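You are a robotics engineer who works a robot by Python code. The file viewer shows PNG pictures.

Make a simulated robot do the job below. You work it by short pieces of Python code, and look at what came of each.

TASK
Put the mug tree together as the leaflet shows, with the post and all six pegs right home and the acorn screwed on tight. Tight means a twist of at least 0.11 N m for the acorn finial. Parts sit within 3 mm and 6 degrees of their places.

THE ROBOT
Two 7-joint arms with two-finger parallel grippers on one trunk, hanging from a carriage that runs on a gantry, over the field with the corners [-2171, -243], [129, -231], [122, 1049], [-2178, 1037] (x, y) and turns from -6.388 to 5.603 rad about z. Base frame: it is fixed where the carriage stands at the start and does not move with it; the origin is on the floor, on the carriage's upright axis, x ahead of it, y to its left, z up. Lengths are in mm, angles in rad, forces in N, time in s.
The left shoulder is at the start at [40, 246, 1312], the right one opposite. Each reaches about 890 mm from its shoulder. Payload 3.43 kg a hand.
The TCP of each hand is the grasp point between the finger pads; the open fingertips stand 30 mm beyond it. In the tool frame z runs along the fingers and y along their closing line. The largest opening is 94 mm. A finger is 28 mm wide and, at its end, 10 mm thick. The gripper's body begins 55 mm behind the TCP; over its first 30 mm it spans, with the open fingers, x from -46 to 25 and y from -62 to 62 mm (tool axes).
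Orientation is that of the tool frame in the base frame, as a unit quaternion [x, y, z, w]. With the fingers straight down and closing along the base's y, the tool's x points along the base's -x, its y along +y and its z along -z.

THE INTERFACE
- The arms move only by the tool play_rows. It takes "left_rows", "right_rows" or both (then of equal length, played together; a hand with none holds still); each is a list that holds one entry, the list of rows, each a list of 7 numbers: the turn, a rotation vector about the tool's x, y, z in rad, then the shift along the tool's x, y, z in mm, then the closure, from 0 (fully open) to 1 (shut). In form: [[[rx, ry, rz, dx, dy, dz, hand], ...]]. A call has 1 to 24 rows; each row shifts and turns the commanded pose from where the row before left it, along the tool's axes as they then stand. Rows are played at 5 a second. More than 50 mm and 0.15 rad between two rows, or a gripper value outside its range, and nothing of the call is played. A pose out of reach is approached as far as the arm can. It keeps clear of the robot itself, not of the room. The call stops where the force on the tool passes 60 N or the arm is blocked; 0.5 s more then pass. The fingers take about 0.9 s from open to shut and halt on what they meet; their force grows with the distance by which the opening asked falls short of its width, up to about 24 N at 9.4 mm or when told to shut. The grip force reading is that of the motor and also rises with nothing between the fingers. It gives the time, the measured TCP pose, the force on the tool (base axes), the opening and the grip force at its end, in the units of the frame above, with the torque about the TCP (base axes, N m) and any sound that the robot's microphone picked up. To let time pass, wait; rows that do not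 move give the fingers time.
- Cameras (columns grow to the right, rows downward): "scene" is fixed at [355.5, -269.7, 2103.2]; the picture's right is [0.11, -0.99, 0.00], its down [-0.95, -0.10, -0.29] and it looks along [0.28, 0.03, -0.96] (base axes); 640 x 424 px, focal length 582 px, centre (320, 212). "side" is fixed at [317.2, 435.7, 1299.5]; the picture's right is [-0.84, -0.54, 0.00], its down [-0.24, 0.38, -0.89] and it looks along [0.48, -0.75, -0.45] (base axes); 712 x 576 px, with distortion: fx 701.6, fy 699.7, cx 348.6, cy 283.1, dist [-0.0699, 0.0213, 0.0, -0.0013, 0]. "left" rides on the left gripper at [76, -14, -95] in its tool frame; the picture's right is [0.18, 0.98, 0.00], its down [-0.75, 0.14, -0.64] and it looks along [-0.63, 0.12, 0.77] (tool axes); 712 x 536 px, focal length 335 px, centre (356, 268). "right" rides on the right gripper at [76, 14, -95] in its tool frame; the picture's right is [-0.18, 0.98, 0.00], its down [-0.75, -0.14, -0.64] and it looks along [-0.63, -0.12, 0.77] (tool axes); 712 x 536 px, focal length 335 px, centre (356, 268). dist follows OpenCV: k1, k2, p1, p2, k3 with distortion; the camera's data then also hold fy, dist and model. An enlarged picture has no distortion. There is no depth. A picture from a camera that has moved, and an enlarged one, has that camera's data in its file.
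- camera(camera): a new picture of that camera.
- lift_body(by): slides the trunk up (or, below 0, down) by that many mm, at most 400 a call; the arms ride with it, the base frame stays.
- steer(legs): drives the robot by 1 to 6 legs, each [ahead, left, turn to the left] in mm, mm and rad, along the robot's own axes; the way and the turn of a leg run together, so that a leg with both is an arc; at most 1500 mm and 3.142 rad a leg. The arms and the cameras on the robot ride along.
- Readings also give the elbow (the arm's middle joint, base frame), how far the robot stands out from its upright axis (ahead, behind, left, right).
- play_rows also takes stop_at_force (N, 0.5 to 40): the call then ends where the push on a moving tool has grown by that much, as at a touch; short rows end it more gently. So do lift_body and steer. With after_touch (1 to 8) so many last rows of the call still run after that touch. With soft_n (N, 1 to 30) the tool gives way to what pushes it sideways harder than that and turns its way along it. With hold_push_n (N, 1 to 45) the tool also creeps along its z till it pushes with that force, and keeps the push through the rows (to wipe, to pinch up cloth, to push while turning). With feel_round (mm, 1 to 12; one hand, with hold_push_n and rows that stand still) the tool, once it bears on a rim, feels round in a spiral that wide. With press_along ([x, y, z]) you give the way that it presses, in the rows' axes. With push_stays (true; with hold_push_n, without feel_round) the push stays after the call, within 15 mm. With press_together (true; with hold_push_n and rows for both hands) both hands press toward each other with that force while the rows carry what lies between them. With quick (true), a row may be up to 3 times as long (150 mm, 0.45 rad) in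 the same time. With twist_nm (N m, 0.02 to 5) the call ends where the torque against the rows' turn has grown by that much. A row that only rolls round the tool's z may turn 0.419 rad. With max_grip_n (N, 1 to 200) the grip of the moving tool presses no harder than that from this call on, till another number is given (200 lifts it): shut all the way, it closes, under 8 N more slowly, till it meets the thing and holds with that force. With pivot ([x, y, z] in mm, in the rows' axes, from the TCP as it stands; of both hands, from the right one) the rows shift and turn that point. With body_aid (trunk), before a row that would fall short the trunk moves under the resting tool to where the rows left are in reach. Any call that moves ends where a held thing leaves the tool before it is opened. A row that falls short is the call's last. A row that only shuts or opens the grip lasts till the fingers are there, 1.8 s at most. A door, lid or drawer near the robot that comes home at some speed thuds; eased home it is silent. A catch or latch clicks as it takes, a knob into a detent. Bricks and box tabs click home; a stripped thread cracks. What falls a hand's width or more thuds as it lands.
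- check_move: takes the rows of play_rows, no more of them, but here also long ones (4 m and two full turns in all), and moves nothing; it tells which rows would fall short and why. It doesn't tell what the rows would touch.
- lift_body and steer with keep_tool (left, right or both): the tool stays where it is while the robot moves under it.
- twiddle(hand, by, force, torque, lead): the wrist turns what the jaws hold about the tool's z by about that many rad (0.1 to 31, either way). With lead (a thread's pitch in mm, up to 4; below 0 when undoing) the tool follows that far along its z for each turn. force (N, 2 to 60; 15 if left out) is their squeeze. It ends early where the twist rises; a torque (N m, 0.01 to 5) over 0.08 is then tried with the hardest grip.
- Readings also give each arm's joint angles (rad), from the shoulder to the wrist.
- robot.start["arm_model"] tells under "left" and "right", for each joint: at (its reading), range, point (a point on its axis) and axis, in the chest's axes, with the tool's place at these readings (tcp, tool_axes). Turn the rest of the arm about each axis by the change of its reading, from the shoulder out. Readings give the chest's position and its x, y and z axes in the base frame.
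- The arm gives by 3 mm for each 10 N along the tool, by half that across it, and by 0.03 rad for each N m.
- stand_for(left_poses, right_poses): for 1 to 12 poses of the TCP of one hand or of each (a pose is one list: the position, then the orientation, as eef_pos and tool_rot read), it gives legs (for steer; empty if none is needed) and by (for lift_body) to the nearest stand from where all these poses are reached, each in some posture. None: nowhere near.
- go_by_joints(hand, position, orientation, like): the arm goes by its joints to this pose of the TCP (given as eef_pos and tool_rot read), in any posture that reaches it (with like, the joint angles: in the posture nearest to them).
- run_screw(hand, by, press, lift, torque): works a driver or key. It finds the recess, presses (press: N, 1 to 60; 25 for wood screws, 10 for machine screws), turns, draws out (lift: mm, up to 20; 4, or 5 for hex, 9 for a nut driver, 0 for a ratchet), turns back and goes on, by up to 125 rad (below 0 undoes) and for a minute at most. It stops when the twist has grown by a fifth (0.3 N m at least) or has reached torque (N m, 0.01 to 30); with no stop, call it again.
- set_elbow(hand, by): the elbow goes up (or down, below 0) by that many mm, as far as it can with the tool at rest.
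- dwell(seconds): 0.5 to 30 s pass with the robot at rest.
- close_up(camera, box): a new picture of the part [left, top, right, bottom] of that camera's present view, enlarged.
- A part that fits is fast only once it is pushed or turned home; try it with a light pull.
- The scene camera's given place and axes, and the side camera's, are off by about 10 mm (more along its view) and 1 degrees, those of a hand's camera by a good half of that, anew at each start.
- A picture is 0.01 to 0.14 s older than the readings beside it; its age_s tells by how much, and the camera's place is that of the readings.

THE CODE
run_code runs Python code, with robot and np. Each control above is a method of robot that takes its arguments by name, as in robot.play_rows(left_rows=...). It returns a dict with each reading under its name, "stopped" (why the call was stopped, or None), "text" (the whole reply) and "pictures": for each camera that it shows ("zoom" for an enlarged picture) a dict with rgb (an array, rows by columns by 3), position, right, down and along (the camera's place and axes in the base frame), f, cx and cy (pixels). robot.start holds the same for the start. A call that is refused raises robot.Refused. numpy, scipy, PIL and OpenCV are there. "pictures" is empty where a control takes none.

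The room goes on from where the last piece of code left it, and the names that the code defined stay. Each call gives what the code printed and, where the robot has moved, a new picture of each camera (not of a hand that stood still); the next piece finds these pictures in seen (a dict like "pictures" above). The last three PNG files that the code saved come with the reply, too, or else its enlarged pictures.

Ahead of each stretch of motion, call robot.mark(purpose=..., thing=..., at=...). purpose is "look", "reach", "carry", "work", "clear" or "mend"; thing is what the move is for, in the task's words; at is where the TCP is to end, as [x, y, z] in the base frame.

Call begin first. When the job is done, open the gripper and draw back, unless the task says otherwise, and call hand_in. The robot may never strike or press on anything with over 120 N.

Request:
begin()

```text
The code runs in /workdir/runs/start0.
time_s: 0.0
left_eef_pos: [640.6, -43.1, 1148.2]
left_tool_rot: [0.0, 1.0, 0.0, 0.0]
left_ft_force: [0.8, -0.3, -0.5]
left_moment: [-0.02, 0.02, 0.02]
left_grip_width: 94.0
left_finger_force: 0.1
left_joint angles: [1.145, -0.41, -0.197, 0.827, 0.04, -2.009, 0.415]
left_elbow: [332.2, 105.8, 1211.6]
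right_eef_pos: [412.7, -371.3, 1130.7]
right_tool_rot: [-0.001, 1.0, 0.0, 0.0]
right_ft_force: [0.6, 0.0, -0.7]
right_moment: [0.0, 0.03, -0.01]
right_grip_width: 94.1
right_finger_force: 0.0
right_joint angles: [-0.552, 2.178, 0.522, 2.066, -1.213, 0.387, 2.456]
right_elbow: [170.9, -517.5, 1474.0]
trunk travel left (down, up): [-545.0, 236.0]
robot x, y, heading: [-2.7, -0.4, 0.002]
stands out: [691.0, 94.0, 322.0, 600.0]
chest position: [0.1, 0.2, 1311.6]
chest axes: [[1.0, 0.0, 0.0], [0.0, 1.0, 0.0], [0.0, 0.0, 1.0]]
at 0 s; pictures: scene, right, left, side
```

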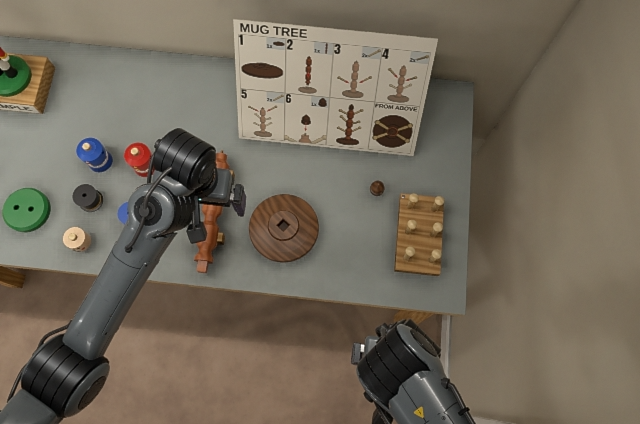

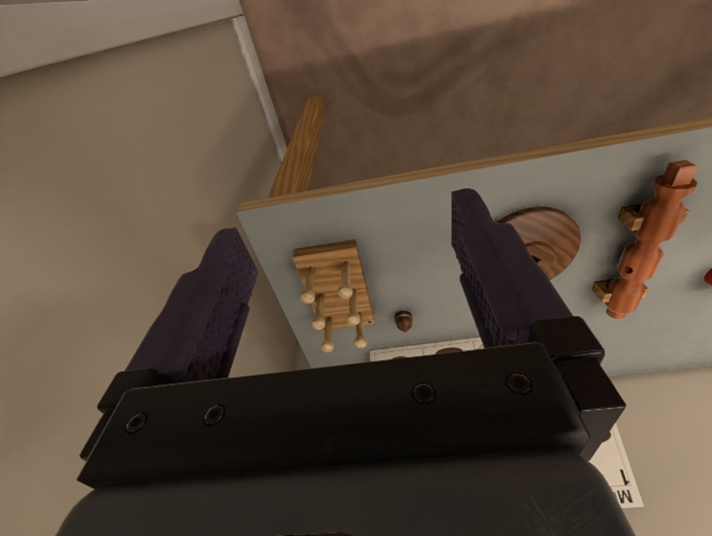

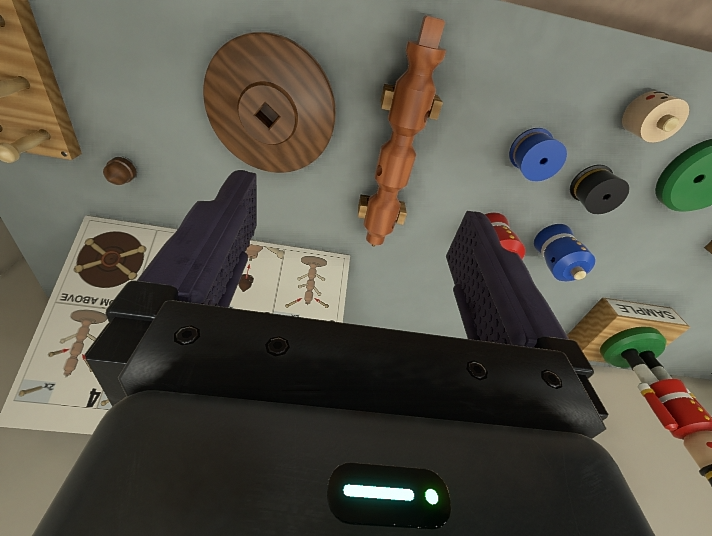

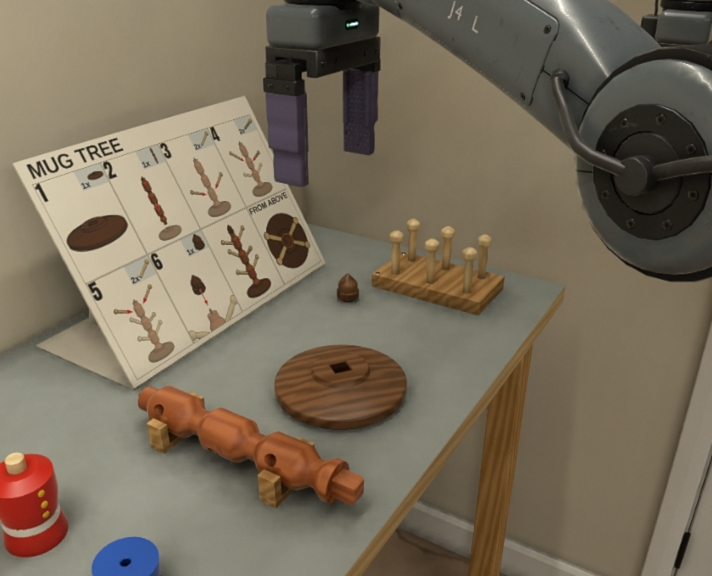

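```python
import numpy as np, cv2, json
from PIL import Image
print(robot.start.keys())
for k,v in robot.start['pictures'].items():
    print(k,{a:b for a,b in v.items() if a!='rgb'})
print(robot.start['arm_model'])
def save(p,name): Image.fromarray(np.asarray(p['rgb']).astype(np.uint8)).save(name)
def zoom(cam,box,name=None):
    r=robot.close_up(camera=cam,box=box)
    p=r['pictures']['zoom']
    if name: save(p,name)
    return p
z=zoom('scene',[225,10,445,160],'a.png')
print({a:b for a,b in z.items() if a!='rgb'}, z['rgb'].shape)
z=zoom('side',[0,80,340,400],'b.png')
z=zoom('side',[120,330,420,530],'c.png')
```

```text
dict_keys(['stopped', 'text', 'time_s', 'left_eef_pos', 'left_tool_rot', 'left_ft_force', 'left_moment', 'left_grip_width', 'left_finger_force', 'left_joint angles', 'left_elbow', 'right_eef_pos', 'right_tool_rot', 'right_ft_force', 'right_moment', 'right_grip_width', 'right_finger_force', 'right_joint angles', 'right_elbow', 'trunk travel left (down, up)', 'robot x, y, heading', 'stands out', 'chest position', 'chest axes', 'pictures', 'arm_model'])
scene {'position': array([ 355.5, -269.7, 2103.2]), 'right': array([ 0.1051, -0.9945,  0.    ]), 'down': array([-0.953 , -0.1007, -0.2856]), 'along': array([ 0.284 ,  0.03  , -0.9583]), 'f': 582.5, 'cx': 320.0, 'cy': 212.0, 'age_s': 0.096}
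right {'position': array([ 336.5, -357.6, 1226. ]), 'right': array([1.848e-01, 9.828e-01, 6.000e-04]), 'down': array([ 0.753 , -0.1419,  0.6427]), 'along': array([ 0.6316, -0.1184, -0.7662]), 'f': 335.2, 'cx': 356.0, 'cy': 268.0, 'age_s': 0.109}
left {'position': array([ 565.1,  -55.7, 1242.1]), 'right': array([-0.185 ,  0.9827,  0.001 ]), 'down': array([0.7538, 0.1412, 0.6417]), 'along': array([ 0.6305,  0.1194, -0.767 ]), 'f': 335.2, 'cx': 356.0, 'cy': 268.0, 'age_s': 0.085}
side {'position': array([ 317.2,  435.7, 1299.5]), 'right': array([-0.8444, -0.5357,  0.    ]), 'down': array([-0.242 ,  0.3815, -0.8921]), 'along': array([ 0.4779, -0.7534, -0.4518]), 'f': 701.6, 'cx': 348.6, 'cy': 283.1, 'fy': 699.7, 'dist': array([-0.0699,  0.0213,  0.    , -0.0013,  0.    ]), 'model': 'radial', 'age_s': 0.093}
{'left': {'at': [1.14476, -0.40963, -0.1974, 0.82746, 0.04084, -2.00887, 0.41504], 'range': [[-1.15192, 2.96706], [-0.40143, 2.56563], [-2.56563, 2.56563], [0.03491, 2.51327], [-1.46608, 1.46608], [-2.00713, 2.00713], [-3.00197, 3.00197]], 'point': [[40.0, 173.2, 0.0], [40.0, 246.2, 0.0], [124.9, 205.7, -38.5], [333.4, 105.6, -99.5], [575.2, -13.5, -7.6], [639.9, -42.1, 25.6], [640.0, -42.1, -29.4]], 'axis': [[0.0, -1.0, 0.0], [0.4132, 0.0, 0.9106], [-0.8353, 0.3983, 0.379], [-0.4367, -0.8994, -0.0173], [-0.3888, 0.1714, 0.9052], [-0.4032, -0.9151, 0.0001], [-0.0007, 0.0004, 1.0]], 'slides': [False, False, False, False, False, False, False], 'tcp': [640.1, -42.2, -164.4], 'tool_axes': [[-1.0, 0.0, -0.0007], [0.0, 1.0, -0.0004], [0.0007, -0.0004, -1.0]]}, 'right': {'at': [-0.55135, 2.178, 0.52238, 2.06682, -1.21388, 0.38694, 2.45585], 'range': [[-1.15192, 2.96706], [-0.40143, 2.56563], [-2.56563, 2.56563], [0.03491, 2.51327], [-1.46608, 1.46608], [-2.00713, 2.00713], [-3.00197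, 3.00197]], 'point': [[40.0, -173.2, 0.0], [40.0, -246.2, 0.0], [70.4, -329.7, 49.4], [171.1, -515.5, 161.4], [390.4, -352.4, 81.6], [413.2, -371.1, 9.2], [413.2, -371.1, -45.8]], 'axis': [[0.0, -1.0, 0.0], [-0.8518, 0.0, 0.5239], [0.2989, -0.8213, 0.486], [-0.0521, 0.4944, 0.8676], [0.7164, -0.5869, 0.3774], [0.6337, 0.7735, -0.0001], [0.0, -0.0001, -1.0]], 'slides': [False, False, False, False, False, False, False], 'tcp': [413.2, -371.1, -180.8], 'tool_axes': [[-1.0, 0.0006, 0.0], [0.0006, 1.0, -0.0001], [0.0, -0.0001, -1.0]]}}
{'position': array([ 355.5, -269.7, 2103.2]), 'right': array([ 0.1051, -0.9945,  0.    ]), 'down': array([-0.953 , -0.1007, -0.2856]), 'along': array([ 0.284 ,  0.03  , -0.9583]), 'f': 1646.4, 'cx': 277.6, 'cy': 571.0, 'age_s': 0.096} (424, 640, 3)
at 0 s; pictures: a.png, b.png, c.png
```

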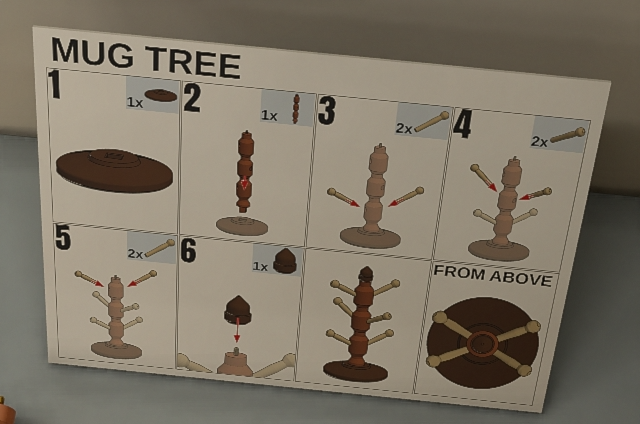

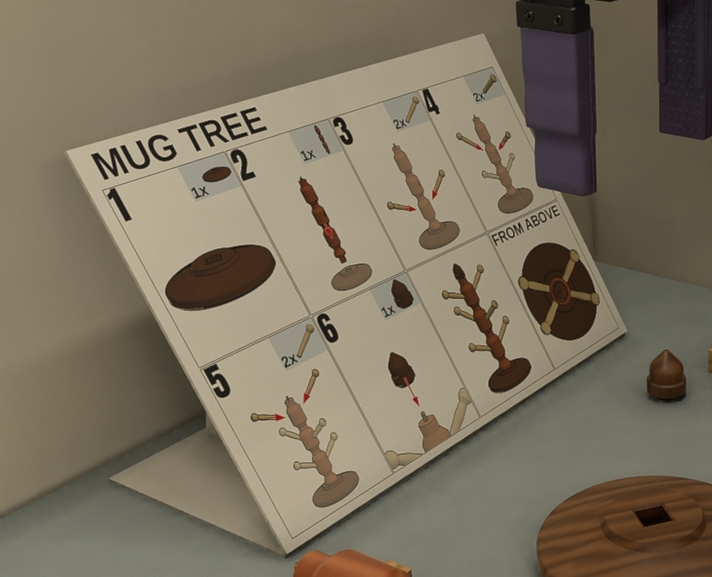

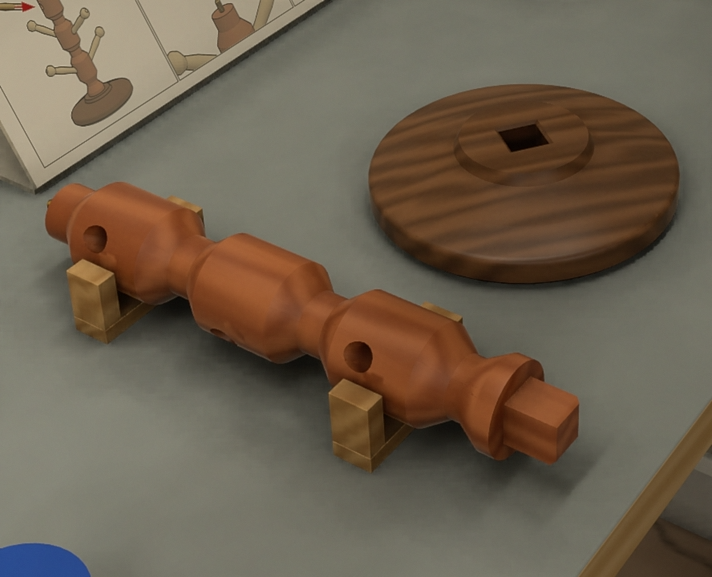

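```python
z=zoom('scene',[325,90,425,160],'a.png')
z=zoom('side',[325,205,515,325],'b.png')
z=zoom('left',[330,0,480,260],'c.png')
```

```text
at 0 s; pictures: a.png, b.png, c.png
```

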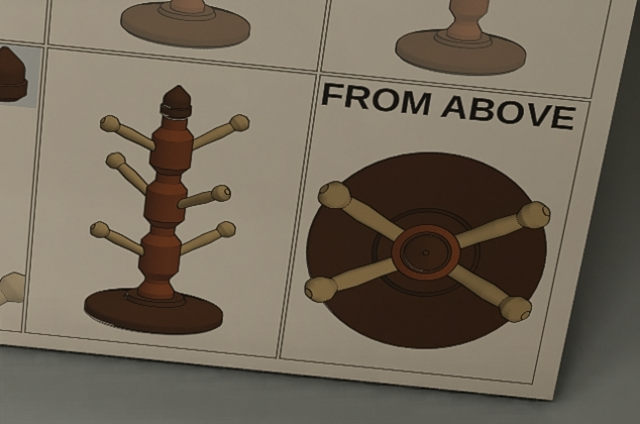

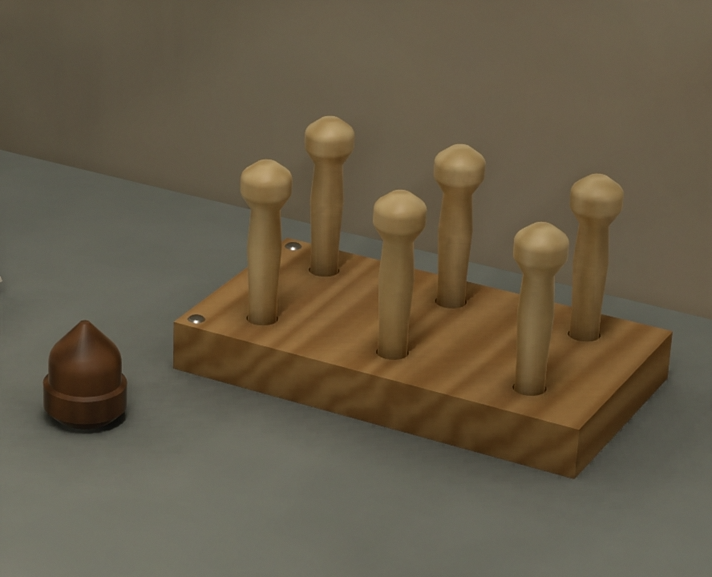

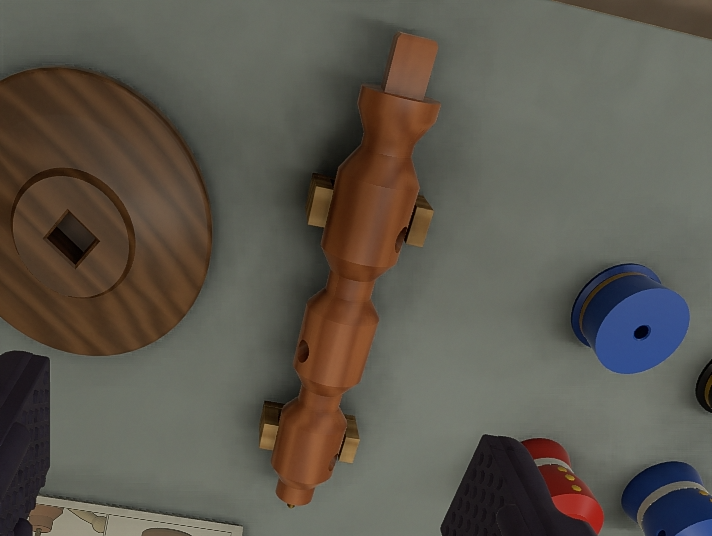

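```python
z=zoom('left',[190,20,350,180],'a.png')
z=zoom('right',[270,220,430,370],'b.png')
z=zoom('right',[570,150,712,330],'c.png')
```

```text
at 0 s; pictures: a.png, b.png, c.png
```

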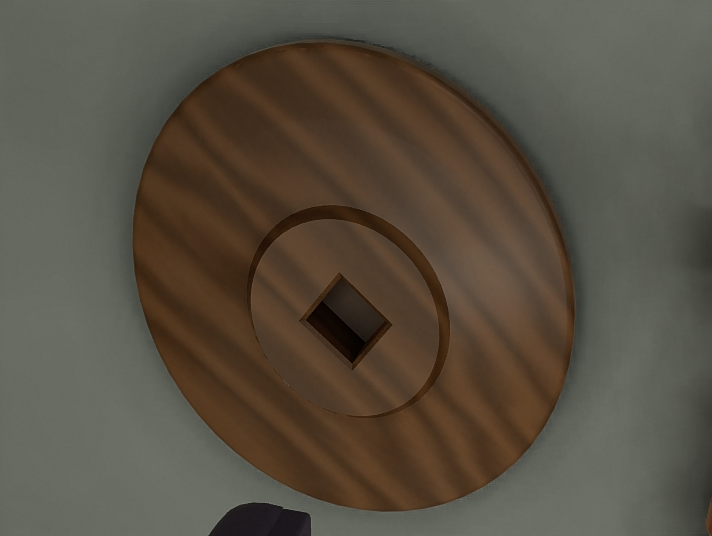

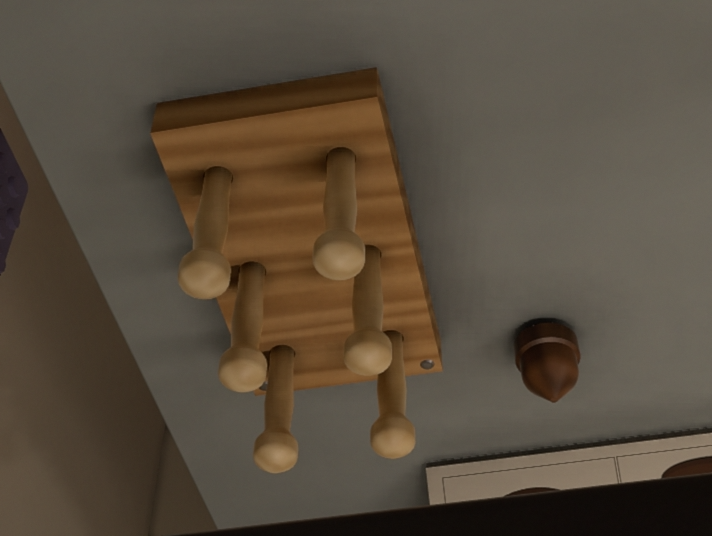

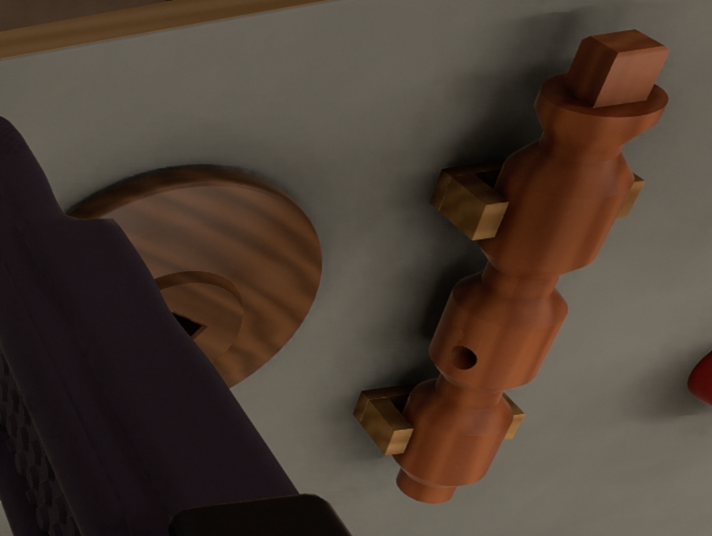

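```python
from scipy.spatial.transform import Rotation as R
from scipy.optimize import least_squares
np.set_printoptions(precision=3,suppress=True,linewidth=150)
P={}
state={k:robot.start[k] for k in robot.start if k not in('pictures','text','arm_model')}
def upd(r):
    for k in r:
        if k not in('pictures','text'): state[k]=r[k]
    return r
def keep(p,cam,name):
    p=dict(p); p['cam']=cam
    for h in('left','right'):
        p[h+'_pos']=np.array(state[h+'_eef_pos'],float); p[h+'_rot']=np.array(state[h+'_tool_rot'],float)
    P[name]=p; return p
for k,v in robot.start['pictures'].items(): keep(v,k,k+'0')
def Z(cam,box,name):
    r=robot.close_up(camera=cam,box=[int(round(b)) for b in box]); p=keep(r['pictures']['zoom'],cam,name); save(p,name+'.png'); return p
def ZC(cam,c,w,name):
    H,W=P[cam+'0']['rgb'].shape[:2]; h=w*H/W
    l=min(max(c[0]-w/2,0),W-w); t=min(max(c[1]-h/2,0),H-h)
    return Z(cam,[l,t,l+w,t+h],name)
ZC('scene',(284,227),106,'sc_base'); ZC('side',(341,385),145,'si_base'); ZC('left',(267,113),100,'le_base')
for n in('sc_base','si_base','le_base'): print({a:b for a,b in P[n].items() if a in('f','cx','cy','fy','position','along')})
```

```text
{'position': array([ 355.5, -269.7, 2103.2]), 'along': array([ 0.284,  0.03 , -0.958]), 'f': 3516.8, 'cx': 537.4, 'cy': 121.4}
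{'position': array([ 317.2,  435.7, 1299.5]), 'along': array([ 0.478, -0.753, -0.452]), 'f': 3403.8, 'cx': 392.7, 'cy': -209.0}
{'position': array([ 565.1,  -55.7, 1242.1]), 'along': array([ 0.63 ,  0.119, -0.767]), 'f': 2364.4, 'cx': 983.7, 'cy': 1361.2}
at 0 s; pictures: sc_base.png, si_base.png, le_base.png
```

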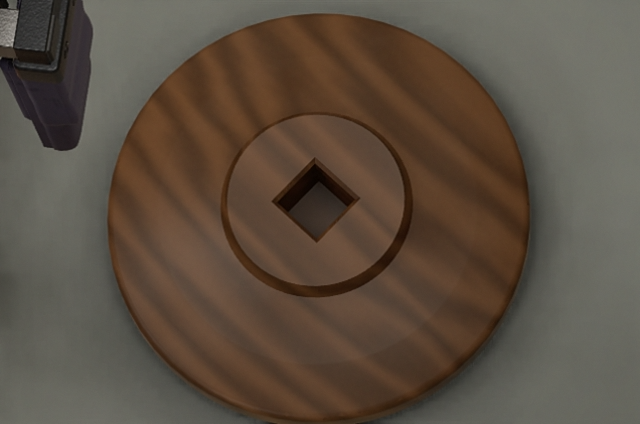

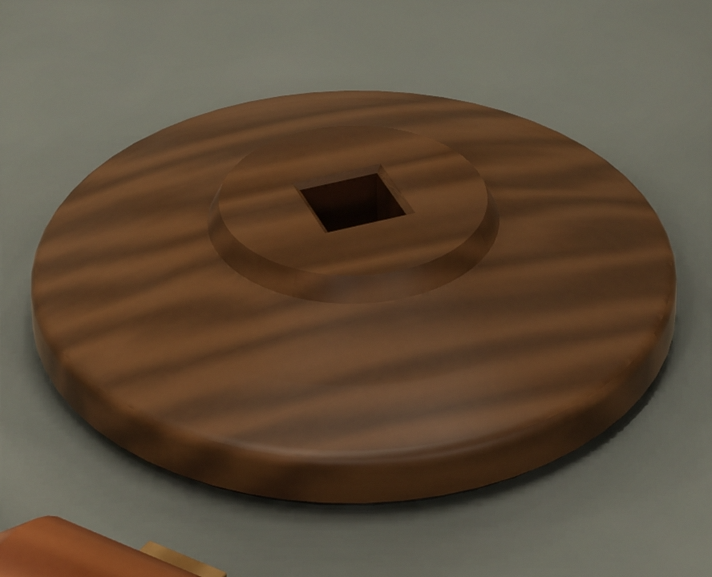

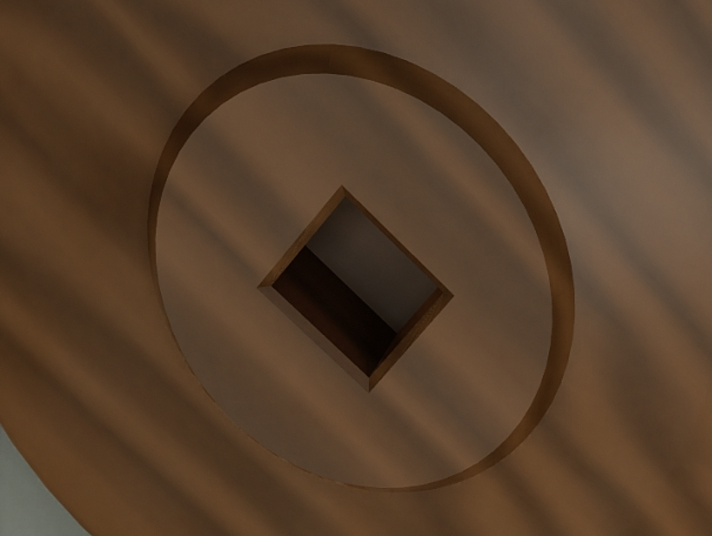

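```python
ZC('scene',(208,245),106,'sc_ten'); ZC('side',(310,475),125,'si_ten'); ZC('left',(415,70),160,'le_ten')
```

```text
at 0 s; pictures: sc_ten.png, si_ten.png, le_ten.png
```

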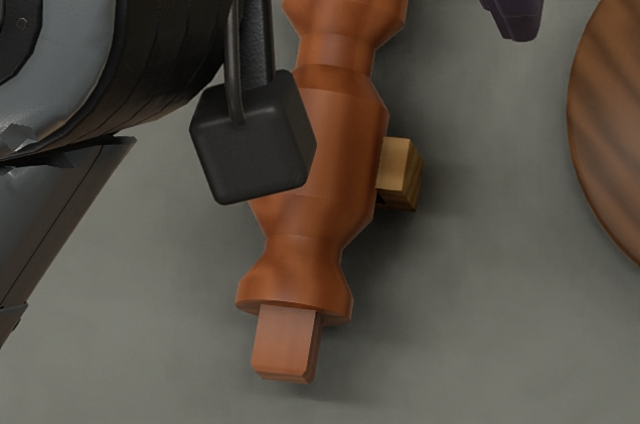

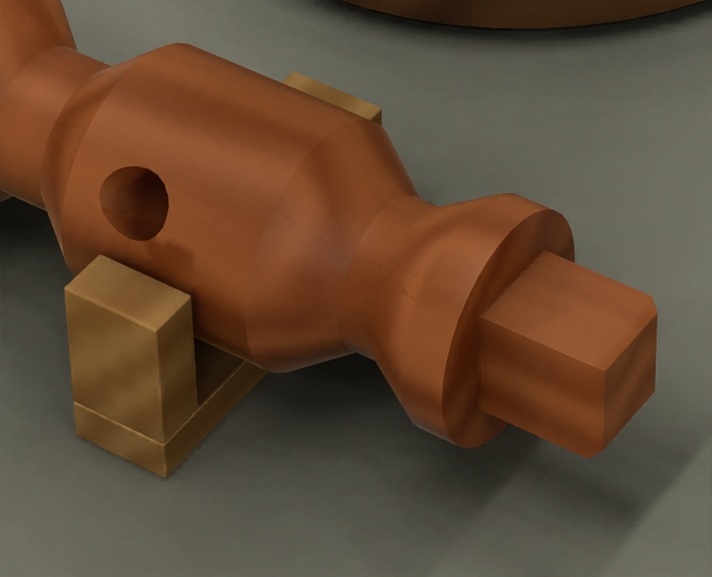

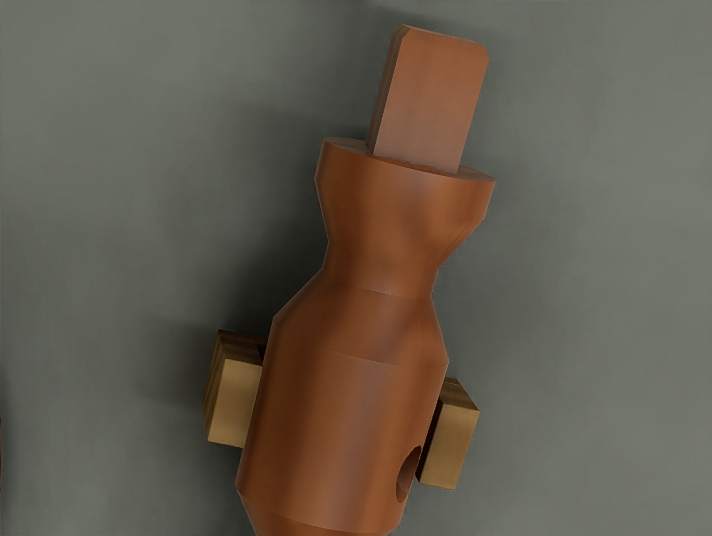

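```python
ZC('right',(660,198),110,'ri_ten'); ZC('side',(190,420),125,'si_top'); ZC('left',(390,195),150,'le_top')
```

```text
at 0 s; pictures: ri_ten.png, si_top.png, le_top.png
```

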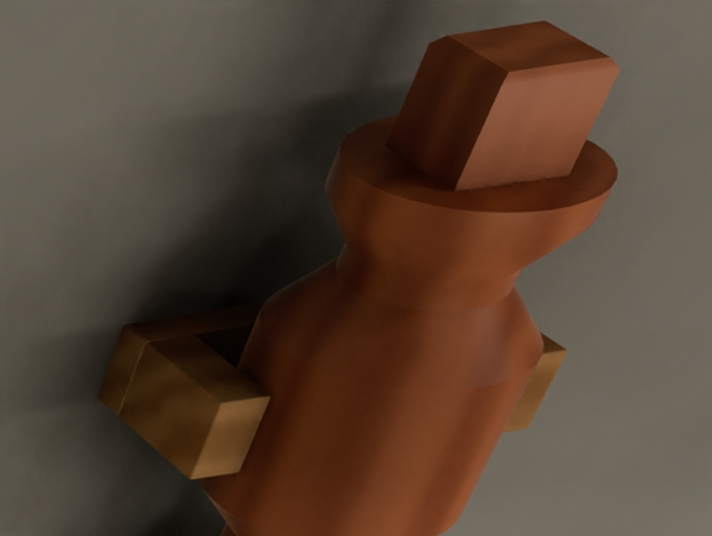

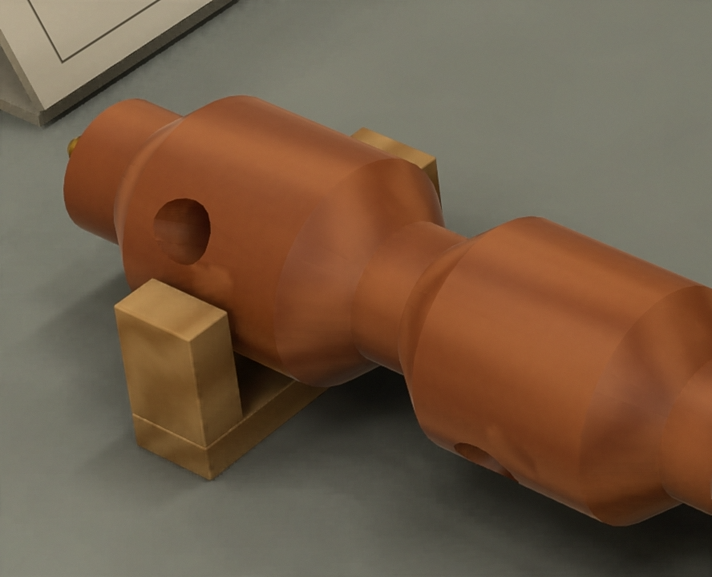

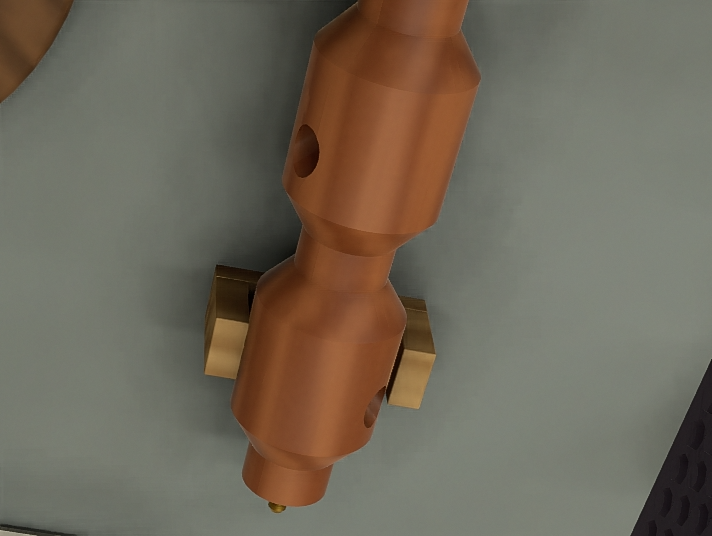

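```python
ZC('scene',(412,228),160,'sc_rack'); ZC('side',(420,268),180,'si_rack'); ZC('right',(350,296),160,'ri_rack')
```

```text
at 0 s; pictures: sc_rack.png, si_rack.png, ri_rack.png
```

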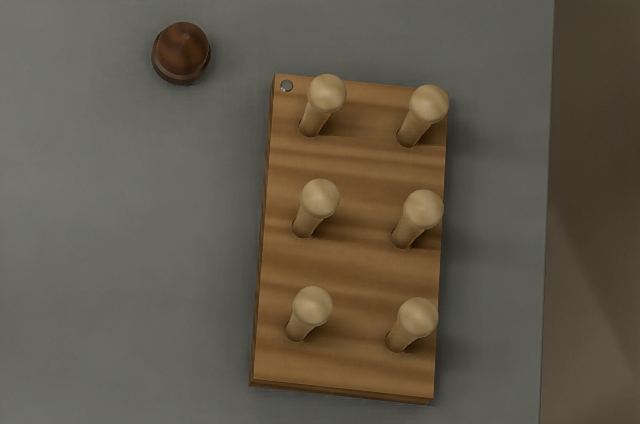

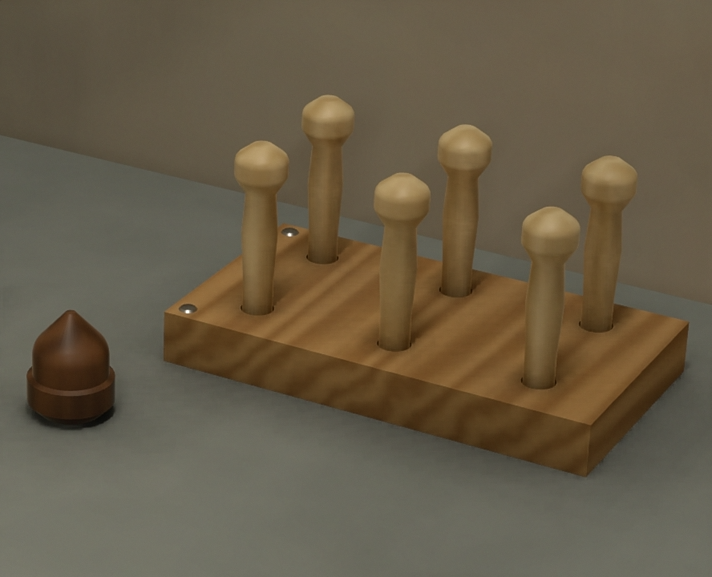

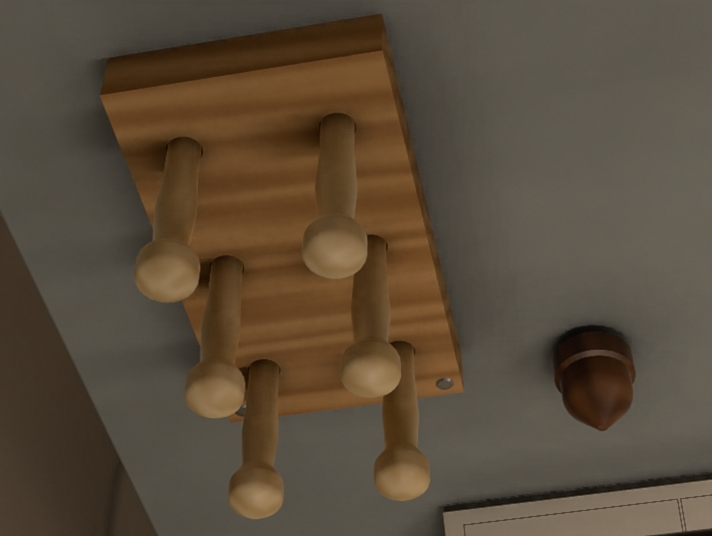

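```python
ZC('left',(80,170),160,'le_ac'); ZC('right',(630,280),120,'ri_top'); ZC('scene',(225,160),106,'sc_top')
```

```text
at 0 s; pictures: le_ac.png, ri_top.png, sc_top.png
```

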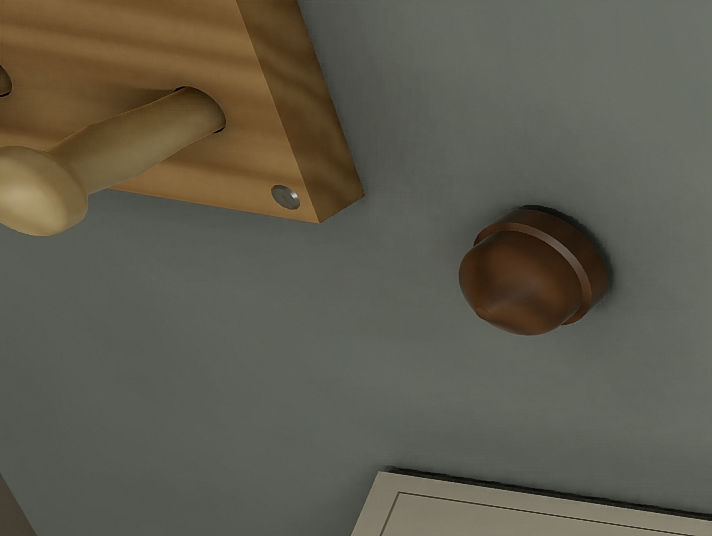

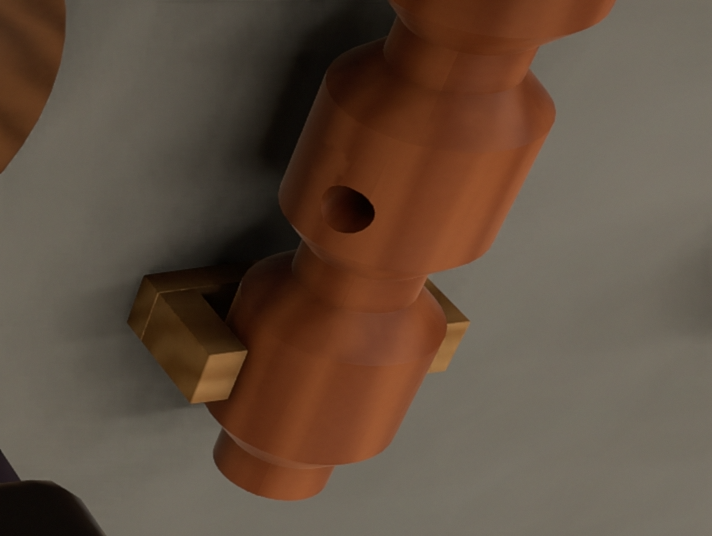

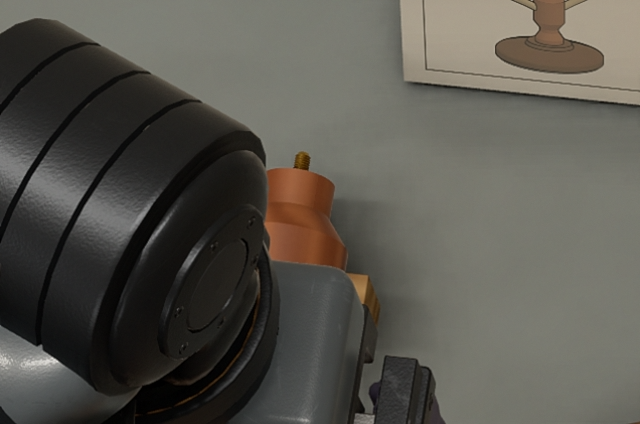

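```python
OBS=[]
def ob(pic,**kw):
    for k,v in kw.items(): OBS.append((pic,k,np.array(v,float)))
ob('sc_base',hxp=(315,157),hym=(360,199),hxm=(317,242),hyp=(272,201))
ob('le_base',hxm=(343,185),hyp=(454,295),hxp=(370,392),hym=(258,287))
ob('si_base',hxp=(294,185),hym=(381,164),hxm=(414,213),hyp=(327,233))
ob('le_ten',c1r_a=(224,359),c1r_b=(208,441),c1r_e=(218,330),c1l_a=(479,410),c1l_b=(455,489),c1l_c=(442,404),c1l_d=(419,483),tr=(372,154),tl=(457,172))
ob('ri_ten',c1r_a=(221,403),c1r_b=(191,479),c1r_e=(125,325),c1l_a=(566,349),c1l_b=(527,428),tr=(454,190),tl=(570,175))
ob('sc_ten',c1r_a=(402,190),c1r_b=(411,139),c1r_e=(415,211),tr=(316,310),tl=(260,304))
ob('si_ten',c1r_b=(296,73),c1r_a=(381,109),c1l_a=(157,332),c1l_b=(65,288),c1l_c=(191,296),c1l_d=(101,255),tr=(545,251),tl=(481,317))
ob('le_top',c2r_a=(215,318),c2r_b=(205,374),c2r_e=(217,264),c2l_a=(436,354),c2l_b=(419,408),c2l_d=(388,404),c2l_c=(404,349))
ob('ri_top',c2r_a=(209,355),c2r_b=(192,403),c2r_e=(144,276),c2l_a=(470,321),c2l_b=(446,371))
ob('si_top',c2r_b=(363,127),c2r_a=(436,158),c2l_a=(190,341),c2l_b=(115,306),c2l_c=(228,313),c2l_d=(153,278),lfl=(44,110),lfli=(62,62))
ob('sc_top',c2r_b=(368,275),lfl=(405,81),lfli=(426,68))
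ob('sc_rack',rk_pp=(274,74),rk_mp=(253,379),rk_mpb=(249,386),rk_mm=(433,398),riv=(286,86),actip=(185,35))
ob('si_rack',rk_pp=(164,312),rk_ppb=(164,360),rk_mp=(590,425),rk_mpb=(586,476),rk_mm=(689,322),riv=(187,309),actip=(71,310))
ob('ri_rack',rk_pp=(464,392),rk_mp=(384,51),rk_mpb=(381,15),rk_mm=(102,95),riv=(444,383),actip=(603,431),lfr=(443,512),lfri=(464,524))
ob('le_ac',rk_pp=(319,223),rk_ppb=(364,195),riv=(285,197),lfr=(379,471),lfri=(398,491))
CAMS=['scene','side','left','right']
CORR={c:np.zeros(6) for c in CAMS}
PC={}  # per pose corrections
F0={'scene':582.5,'side':701.6,'left':335.2,'right':335.2}
def campose(p,corr=None):
    c=CORR[p['cam']] if corr is None else corr
    if '_R' not in p:
        M=np.array([p['right'],p['down'],p['along']],float).T
        u,s,vt=np.linalg.svd(M); p['_R']=u@vt
    M=p['_R']
    return np.array(p['position'])+M@c[3:], M@R.from_rotvec(c[:3]).as_matrix()
def proj(p,X,corr=None):
    if isinstance(p,str): p=P[p]
    o,M=campose(p,corr); q=(np.asarray(X,float)-o)@M
    x=q[...,0]/q[...,2]; y=q[...,1]/q[...,2]
    if p.get('dist') is not None:
        k1,k2,p1,p2,k3=p['dist']; r2=x*x+y*y; d=1+k1*r2+k2*r2*r2
        x,y=x*d+2*p1*x*y+p2*(r2+2*x*x), y*d+p1*(r2+2*y*y)+2*p2*x*y
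    return np.stack([p['cx']+p['f']*x,p['cy']+p.get('fy',p['f'])*y],-1)
def ray(p,uv):
    if isinstance(p,str): p=P[p]
    o,M=campose(p)
    if p.get('dist') is not None:
        K=np.array([[p['f'],0,p['cx']],[0,p['fy'],p['cy']],[0,0,1]])
        x,y=cv2.undistortPoints(np.array([[uv]],float),K,np.array(p['dist']))[0,0]
    else: x,y=(uv[0]-p['cx'])/p['f'],(uv[1]-p['cy'])/p['f']
    d=M@np.array([x,y,1]); return o,d/np.linalg.norm(d)
def tri(*l):
    A=np.zeros((3,3));b=np.zeros(3)
    for p,uv in l:
        o,d=ray(p,uv); Q=np.eye(3)-np.outer(d,d); A+=Q;b+=Q@o
    return np.linalg.solve(A,b)
def onz(p,uv,z):
    o,d=ray(p,uv); return o+d*(z-o[2])/d[2]
KNOWN={}
def BA(extra=None,verbose=True):
    names=sorted({k for _,k,_ in OBS if k not in KNOWN})
    names=[n for n in names if sum(k==n for _,k,_ in OBS)>1]
    X0=np.array([tri(*[(p,uv) for p,k,uv in OBS if k==n]) for n in names])
    use=[o for o in OBS if o[1] in names or o[1] in KNOWN]
    pics=sorted({o[0] for o in use}); by={p:[o for o in use if o[0]==p] for p in pics}
    def un(x):
        C={c:x[6*i:6*i+6] for i,c in enumerate(CAMS)}
        X=dict(zip(names,x[24:].reshape(-1,3))); X.update(KNOWN); return C,X
    def res(x):
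        C,X=un(x); r=[]
        for pn in pics:
            p=P[pn]; XX=np.array([X[o[1]] for o in by[pn]]); uv=np.array([o[2] for o in by[pn]])
            dist=np.linalg.norm(XX-p['position'],axis=1)
            s=np.sqrt(1.0+(0.15*p['f']/F0[p['cam']])**2+((0.3 if p['cam'] in('left','right') else 0)*p['f']/dist)**2)
            r.append(((proj(p,XX,C[p['cam']])-uv)/s[:,None]).ravel())
        for c in CAMS:
            k=1 if c in('scene','side') else .55
            r.append(C[c]/(k*np.array([.011,.011,.011,6,6,10])))
        if extra: r.append(np.array(extra(X)))
        return np.concatenate(r)
    s=least_squares(res,np.concatenate([CORR[c] for c in CAMS]+[X0.ravel()]),x_scale='jac',loss='soft_l1',f_scale=2)
    C,X=un(s.x); CORR.update({c:C[c].copy() for c in CAMS})
    if verbose:
        cov=np.linalg.inv(s.jac.T@s.jac); sd=np.sqrt(np.diag(cov))
        for i,c in enumerate(CAMS): print(c,np.degrees(C[c][:3]),C[c][3:],'sd',np.degrees(sd[6*i:6*i+3]),sd[6*i+3:6*i+6])
        print('cost',s.cost,len(use),'pt sd',sd[24:27])
        for p,k,uv in use:
            e=proj(p,X[k])-uv
            if np.linalg.norm(e)>3.5: print('  off',p,k,e)
    return X
def level(X):
    r=[]
    for g in (['hxp','hym','hxm','hyp'],['c1r_a','c1r_b','c1l_a','c1l_b','c1l_c','c1l_d','c2r_a','c2r_b','c2l_a','c2l_b','c2l_c','c2l_d'],['c1r_e','c2r_e','rk_ppb','rk_mpb'],['rk_pp','rk_mp','rk_mm']):
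        z=np.array([X[k][2] for k in g]); r+=list((z-z.mean())/0.3)
    return r
X=BA(level)
for k,v in X.items(): print(k,v)
ZC('side',(322,135),150,'si_fing'); ZC('left',(225,225),160,'le_f1'); ZC('left',(490,260),160,'le_f2')
```

```text
scene [ 0.205 -0.025 -0.551] [-3.356 -2.968  8.867] sd [0.238 0.243 0.223] [5.139 4.811 7.258]
side [-0.099  0.071  0.159] [-3.9    4.301 -4.822] sd [0.12  0.214 0.129] [3.943 3.92  5.656]
left [-0.229 -0.301 -0.364] [-4.942  2.724 -7.238] sd [0.237 0.192 0.192] [2.878 2.658 3.796]
right [-0.013  0.555  0.186] [ 0.732 -3.839 -1.362] sd [0.133 0.197 0.182] [2.879 2.808 3.796]
cost 17.062671363298957 90 pt sd [5.084 3.491 5.136]
actip [ 820.72  -350.775  836.278]
c1l_a [647.14   54.13  827.215]
c1l_b [667.     54.37  827.408]
c1l_c [647.52   44.145 827.304]
c1l_d [667.114  44.416 827.339]
c1r_a [647.75  -13.773 827.241]
c1r_b [667.254 -13.676 827.283]
c1r_e [647.757 -13.621 793.704]
c2l_a [797.822  55.155 827.26 ]
c2l_b [817.536  55.436 827.371]
c2l_c [797.919  45.258 827.239]
c2l_d [817.822  45.438 827.327]
c2r_a [798.463 -12.931 827.113]
c2r_b [818.068 -12.466 827.327]
c2r_e [798.239 -12.772 793.704]
hxm [ 685.176 -148.555  827.36 ]
hxp [ 717.596 -143.489  827.263]
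hym [ 703.767 -162.463  827.413]
hyp [ 698.796 -129.881  827.39 ]
lfl [912.533  -8.26  798.252]
lfli [915.801 -17.329 804.427]
lfr [ 914.632 -430.016  797.605]
lfri [ 917.015 -420.735  804.099]
riv [ 804.627 -412.72   814.741]
rk_mm [ 631.268 -506.56   815.306]
rk_mp [ 630.861 -406.549  815.346]
rk_mpb [ 630.901 -407.217  793.723]
rk_pp [ 810.99  -405.156  815.226]
rk_ppb [ 810.802 -405.126  793.717]
tl [597.644  28.84  835.196]
tr [597.84    8.577 834.167]
at 0 s; pictures: si_fing.png, le_f1.png, le_f2.png
```

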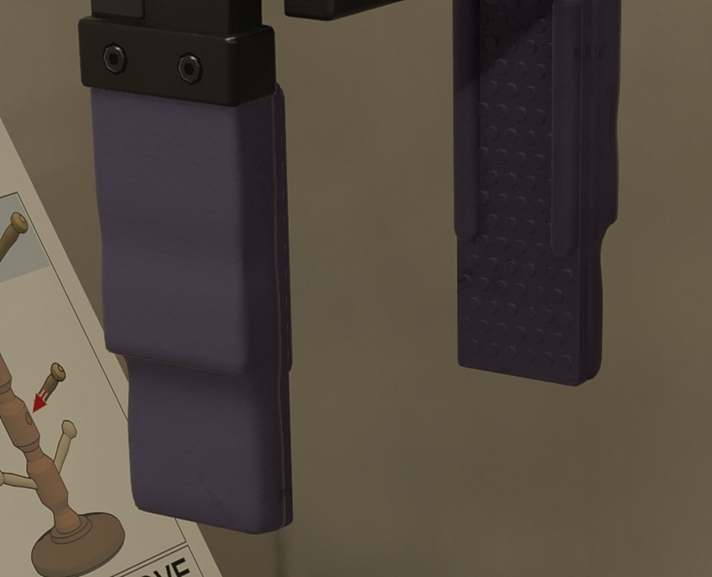

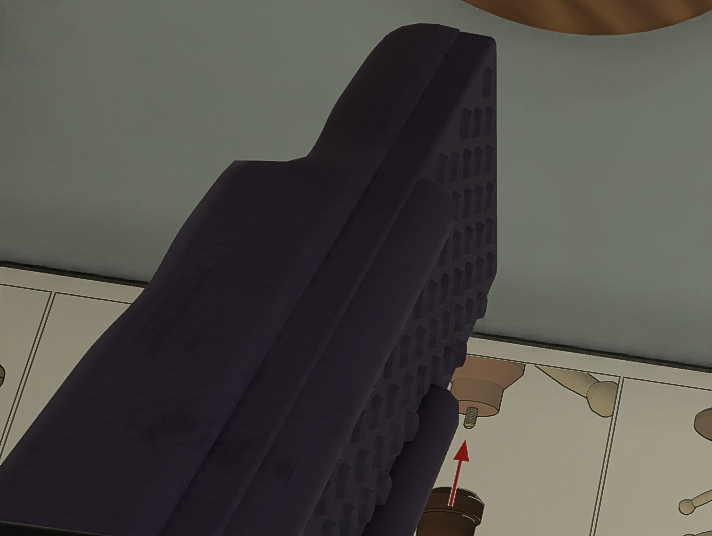

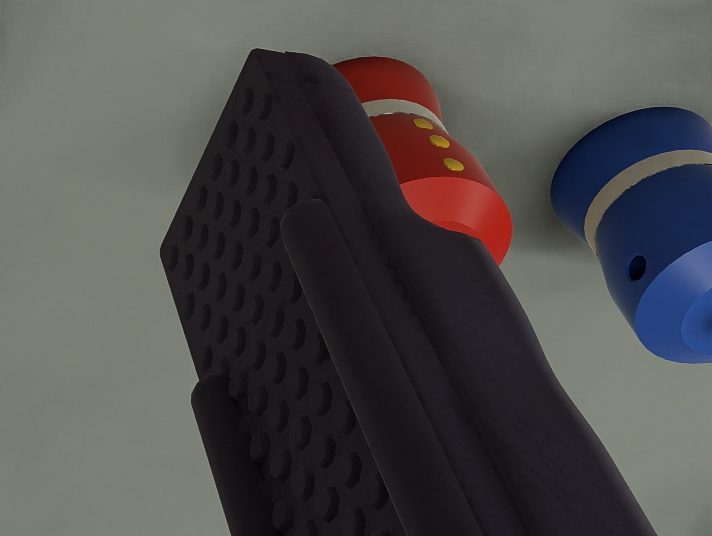

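```python
def T(h,st=None):
    st=st or state
    return np.array(st[h+'_eef_pos'],float),R.from_quat(st[h+'_tool_rot']).as_matrix()
pl,Rl=T('left'); pr,Rr=T('right')
ZC('right',(235,270),160,'ri_f1'); ZC('right',(470,235),160,'ri_f2')
for x in(14,-14):
  for y in(-47,47):
    W=pl+Rl@[x,y,30]
    n='le_f1' if y<0 else 'le_f2'
    print(x,y,proj(n,W),proj(n,W,np.zeros(6)),proj('si_fing',W), proj('sc_base',W))
    W=pr+Rr@[x,y,30]
    n='ri_f1' if y<0 else 'ri_f2'
    print('  right',proj(n,W),proj(n,W,np.zeros(6)))
print(P['le_f1']['position'],P['ri_f1']['position'])
r=robot.camera(camera='left'); print(r['text'], r['pictures']['left']['position'])
```

```text
14 -47 [510.104   7.108] [417.883  22.251] [600.612 366.598] [ 31.363 156.184]
  right [369.915  40.322] [389.648  -2.532]
14 47 [294.443  23.86 ] [258.035  41.822] [322.515 499.54 ] [-289.037  120.395]
  right [319.311  24.618] [349.882 -22.333]
-14 -47 [509.022 261.523] [427.885 288.329] [477.763 345.187] [46.315 64.604]
  right [475.097 259.295] [494.047 222.561]
-14 47 [190.015 243.166] [153.834 269.537] [190.958 472.389] [-271.621   29.353]
  right [314.676 278.792] [342.772 240.588]
[ 565.1  -55.7 1242.1] [ 336.5 -357.6 1226. ]
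taken [ 565.1  -55.7 1242.1]
at 0 s; pictures: ri_f1.png, ri_f2.png
```

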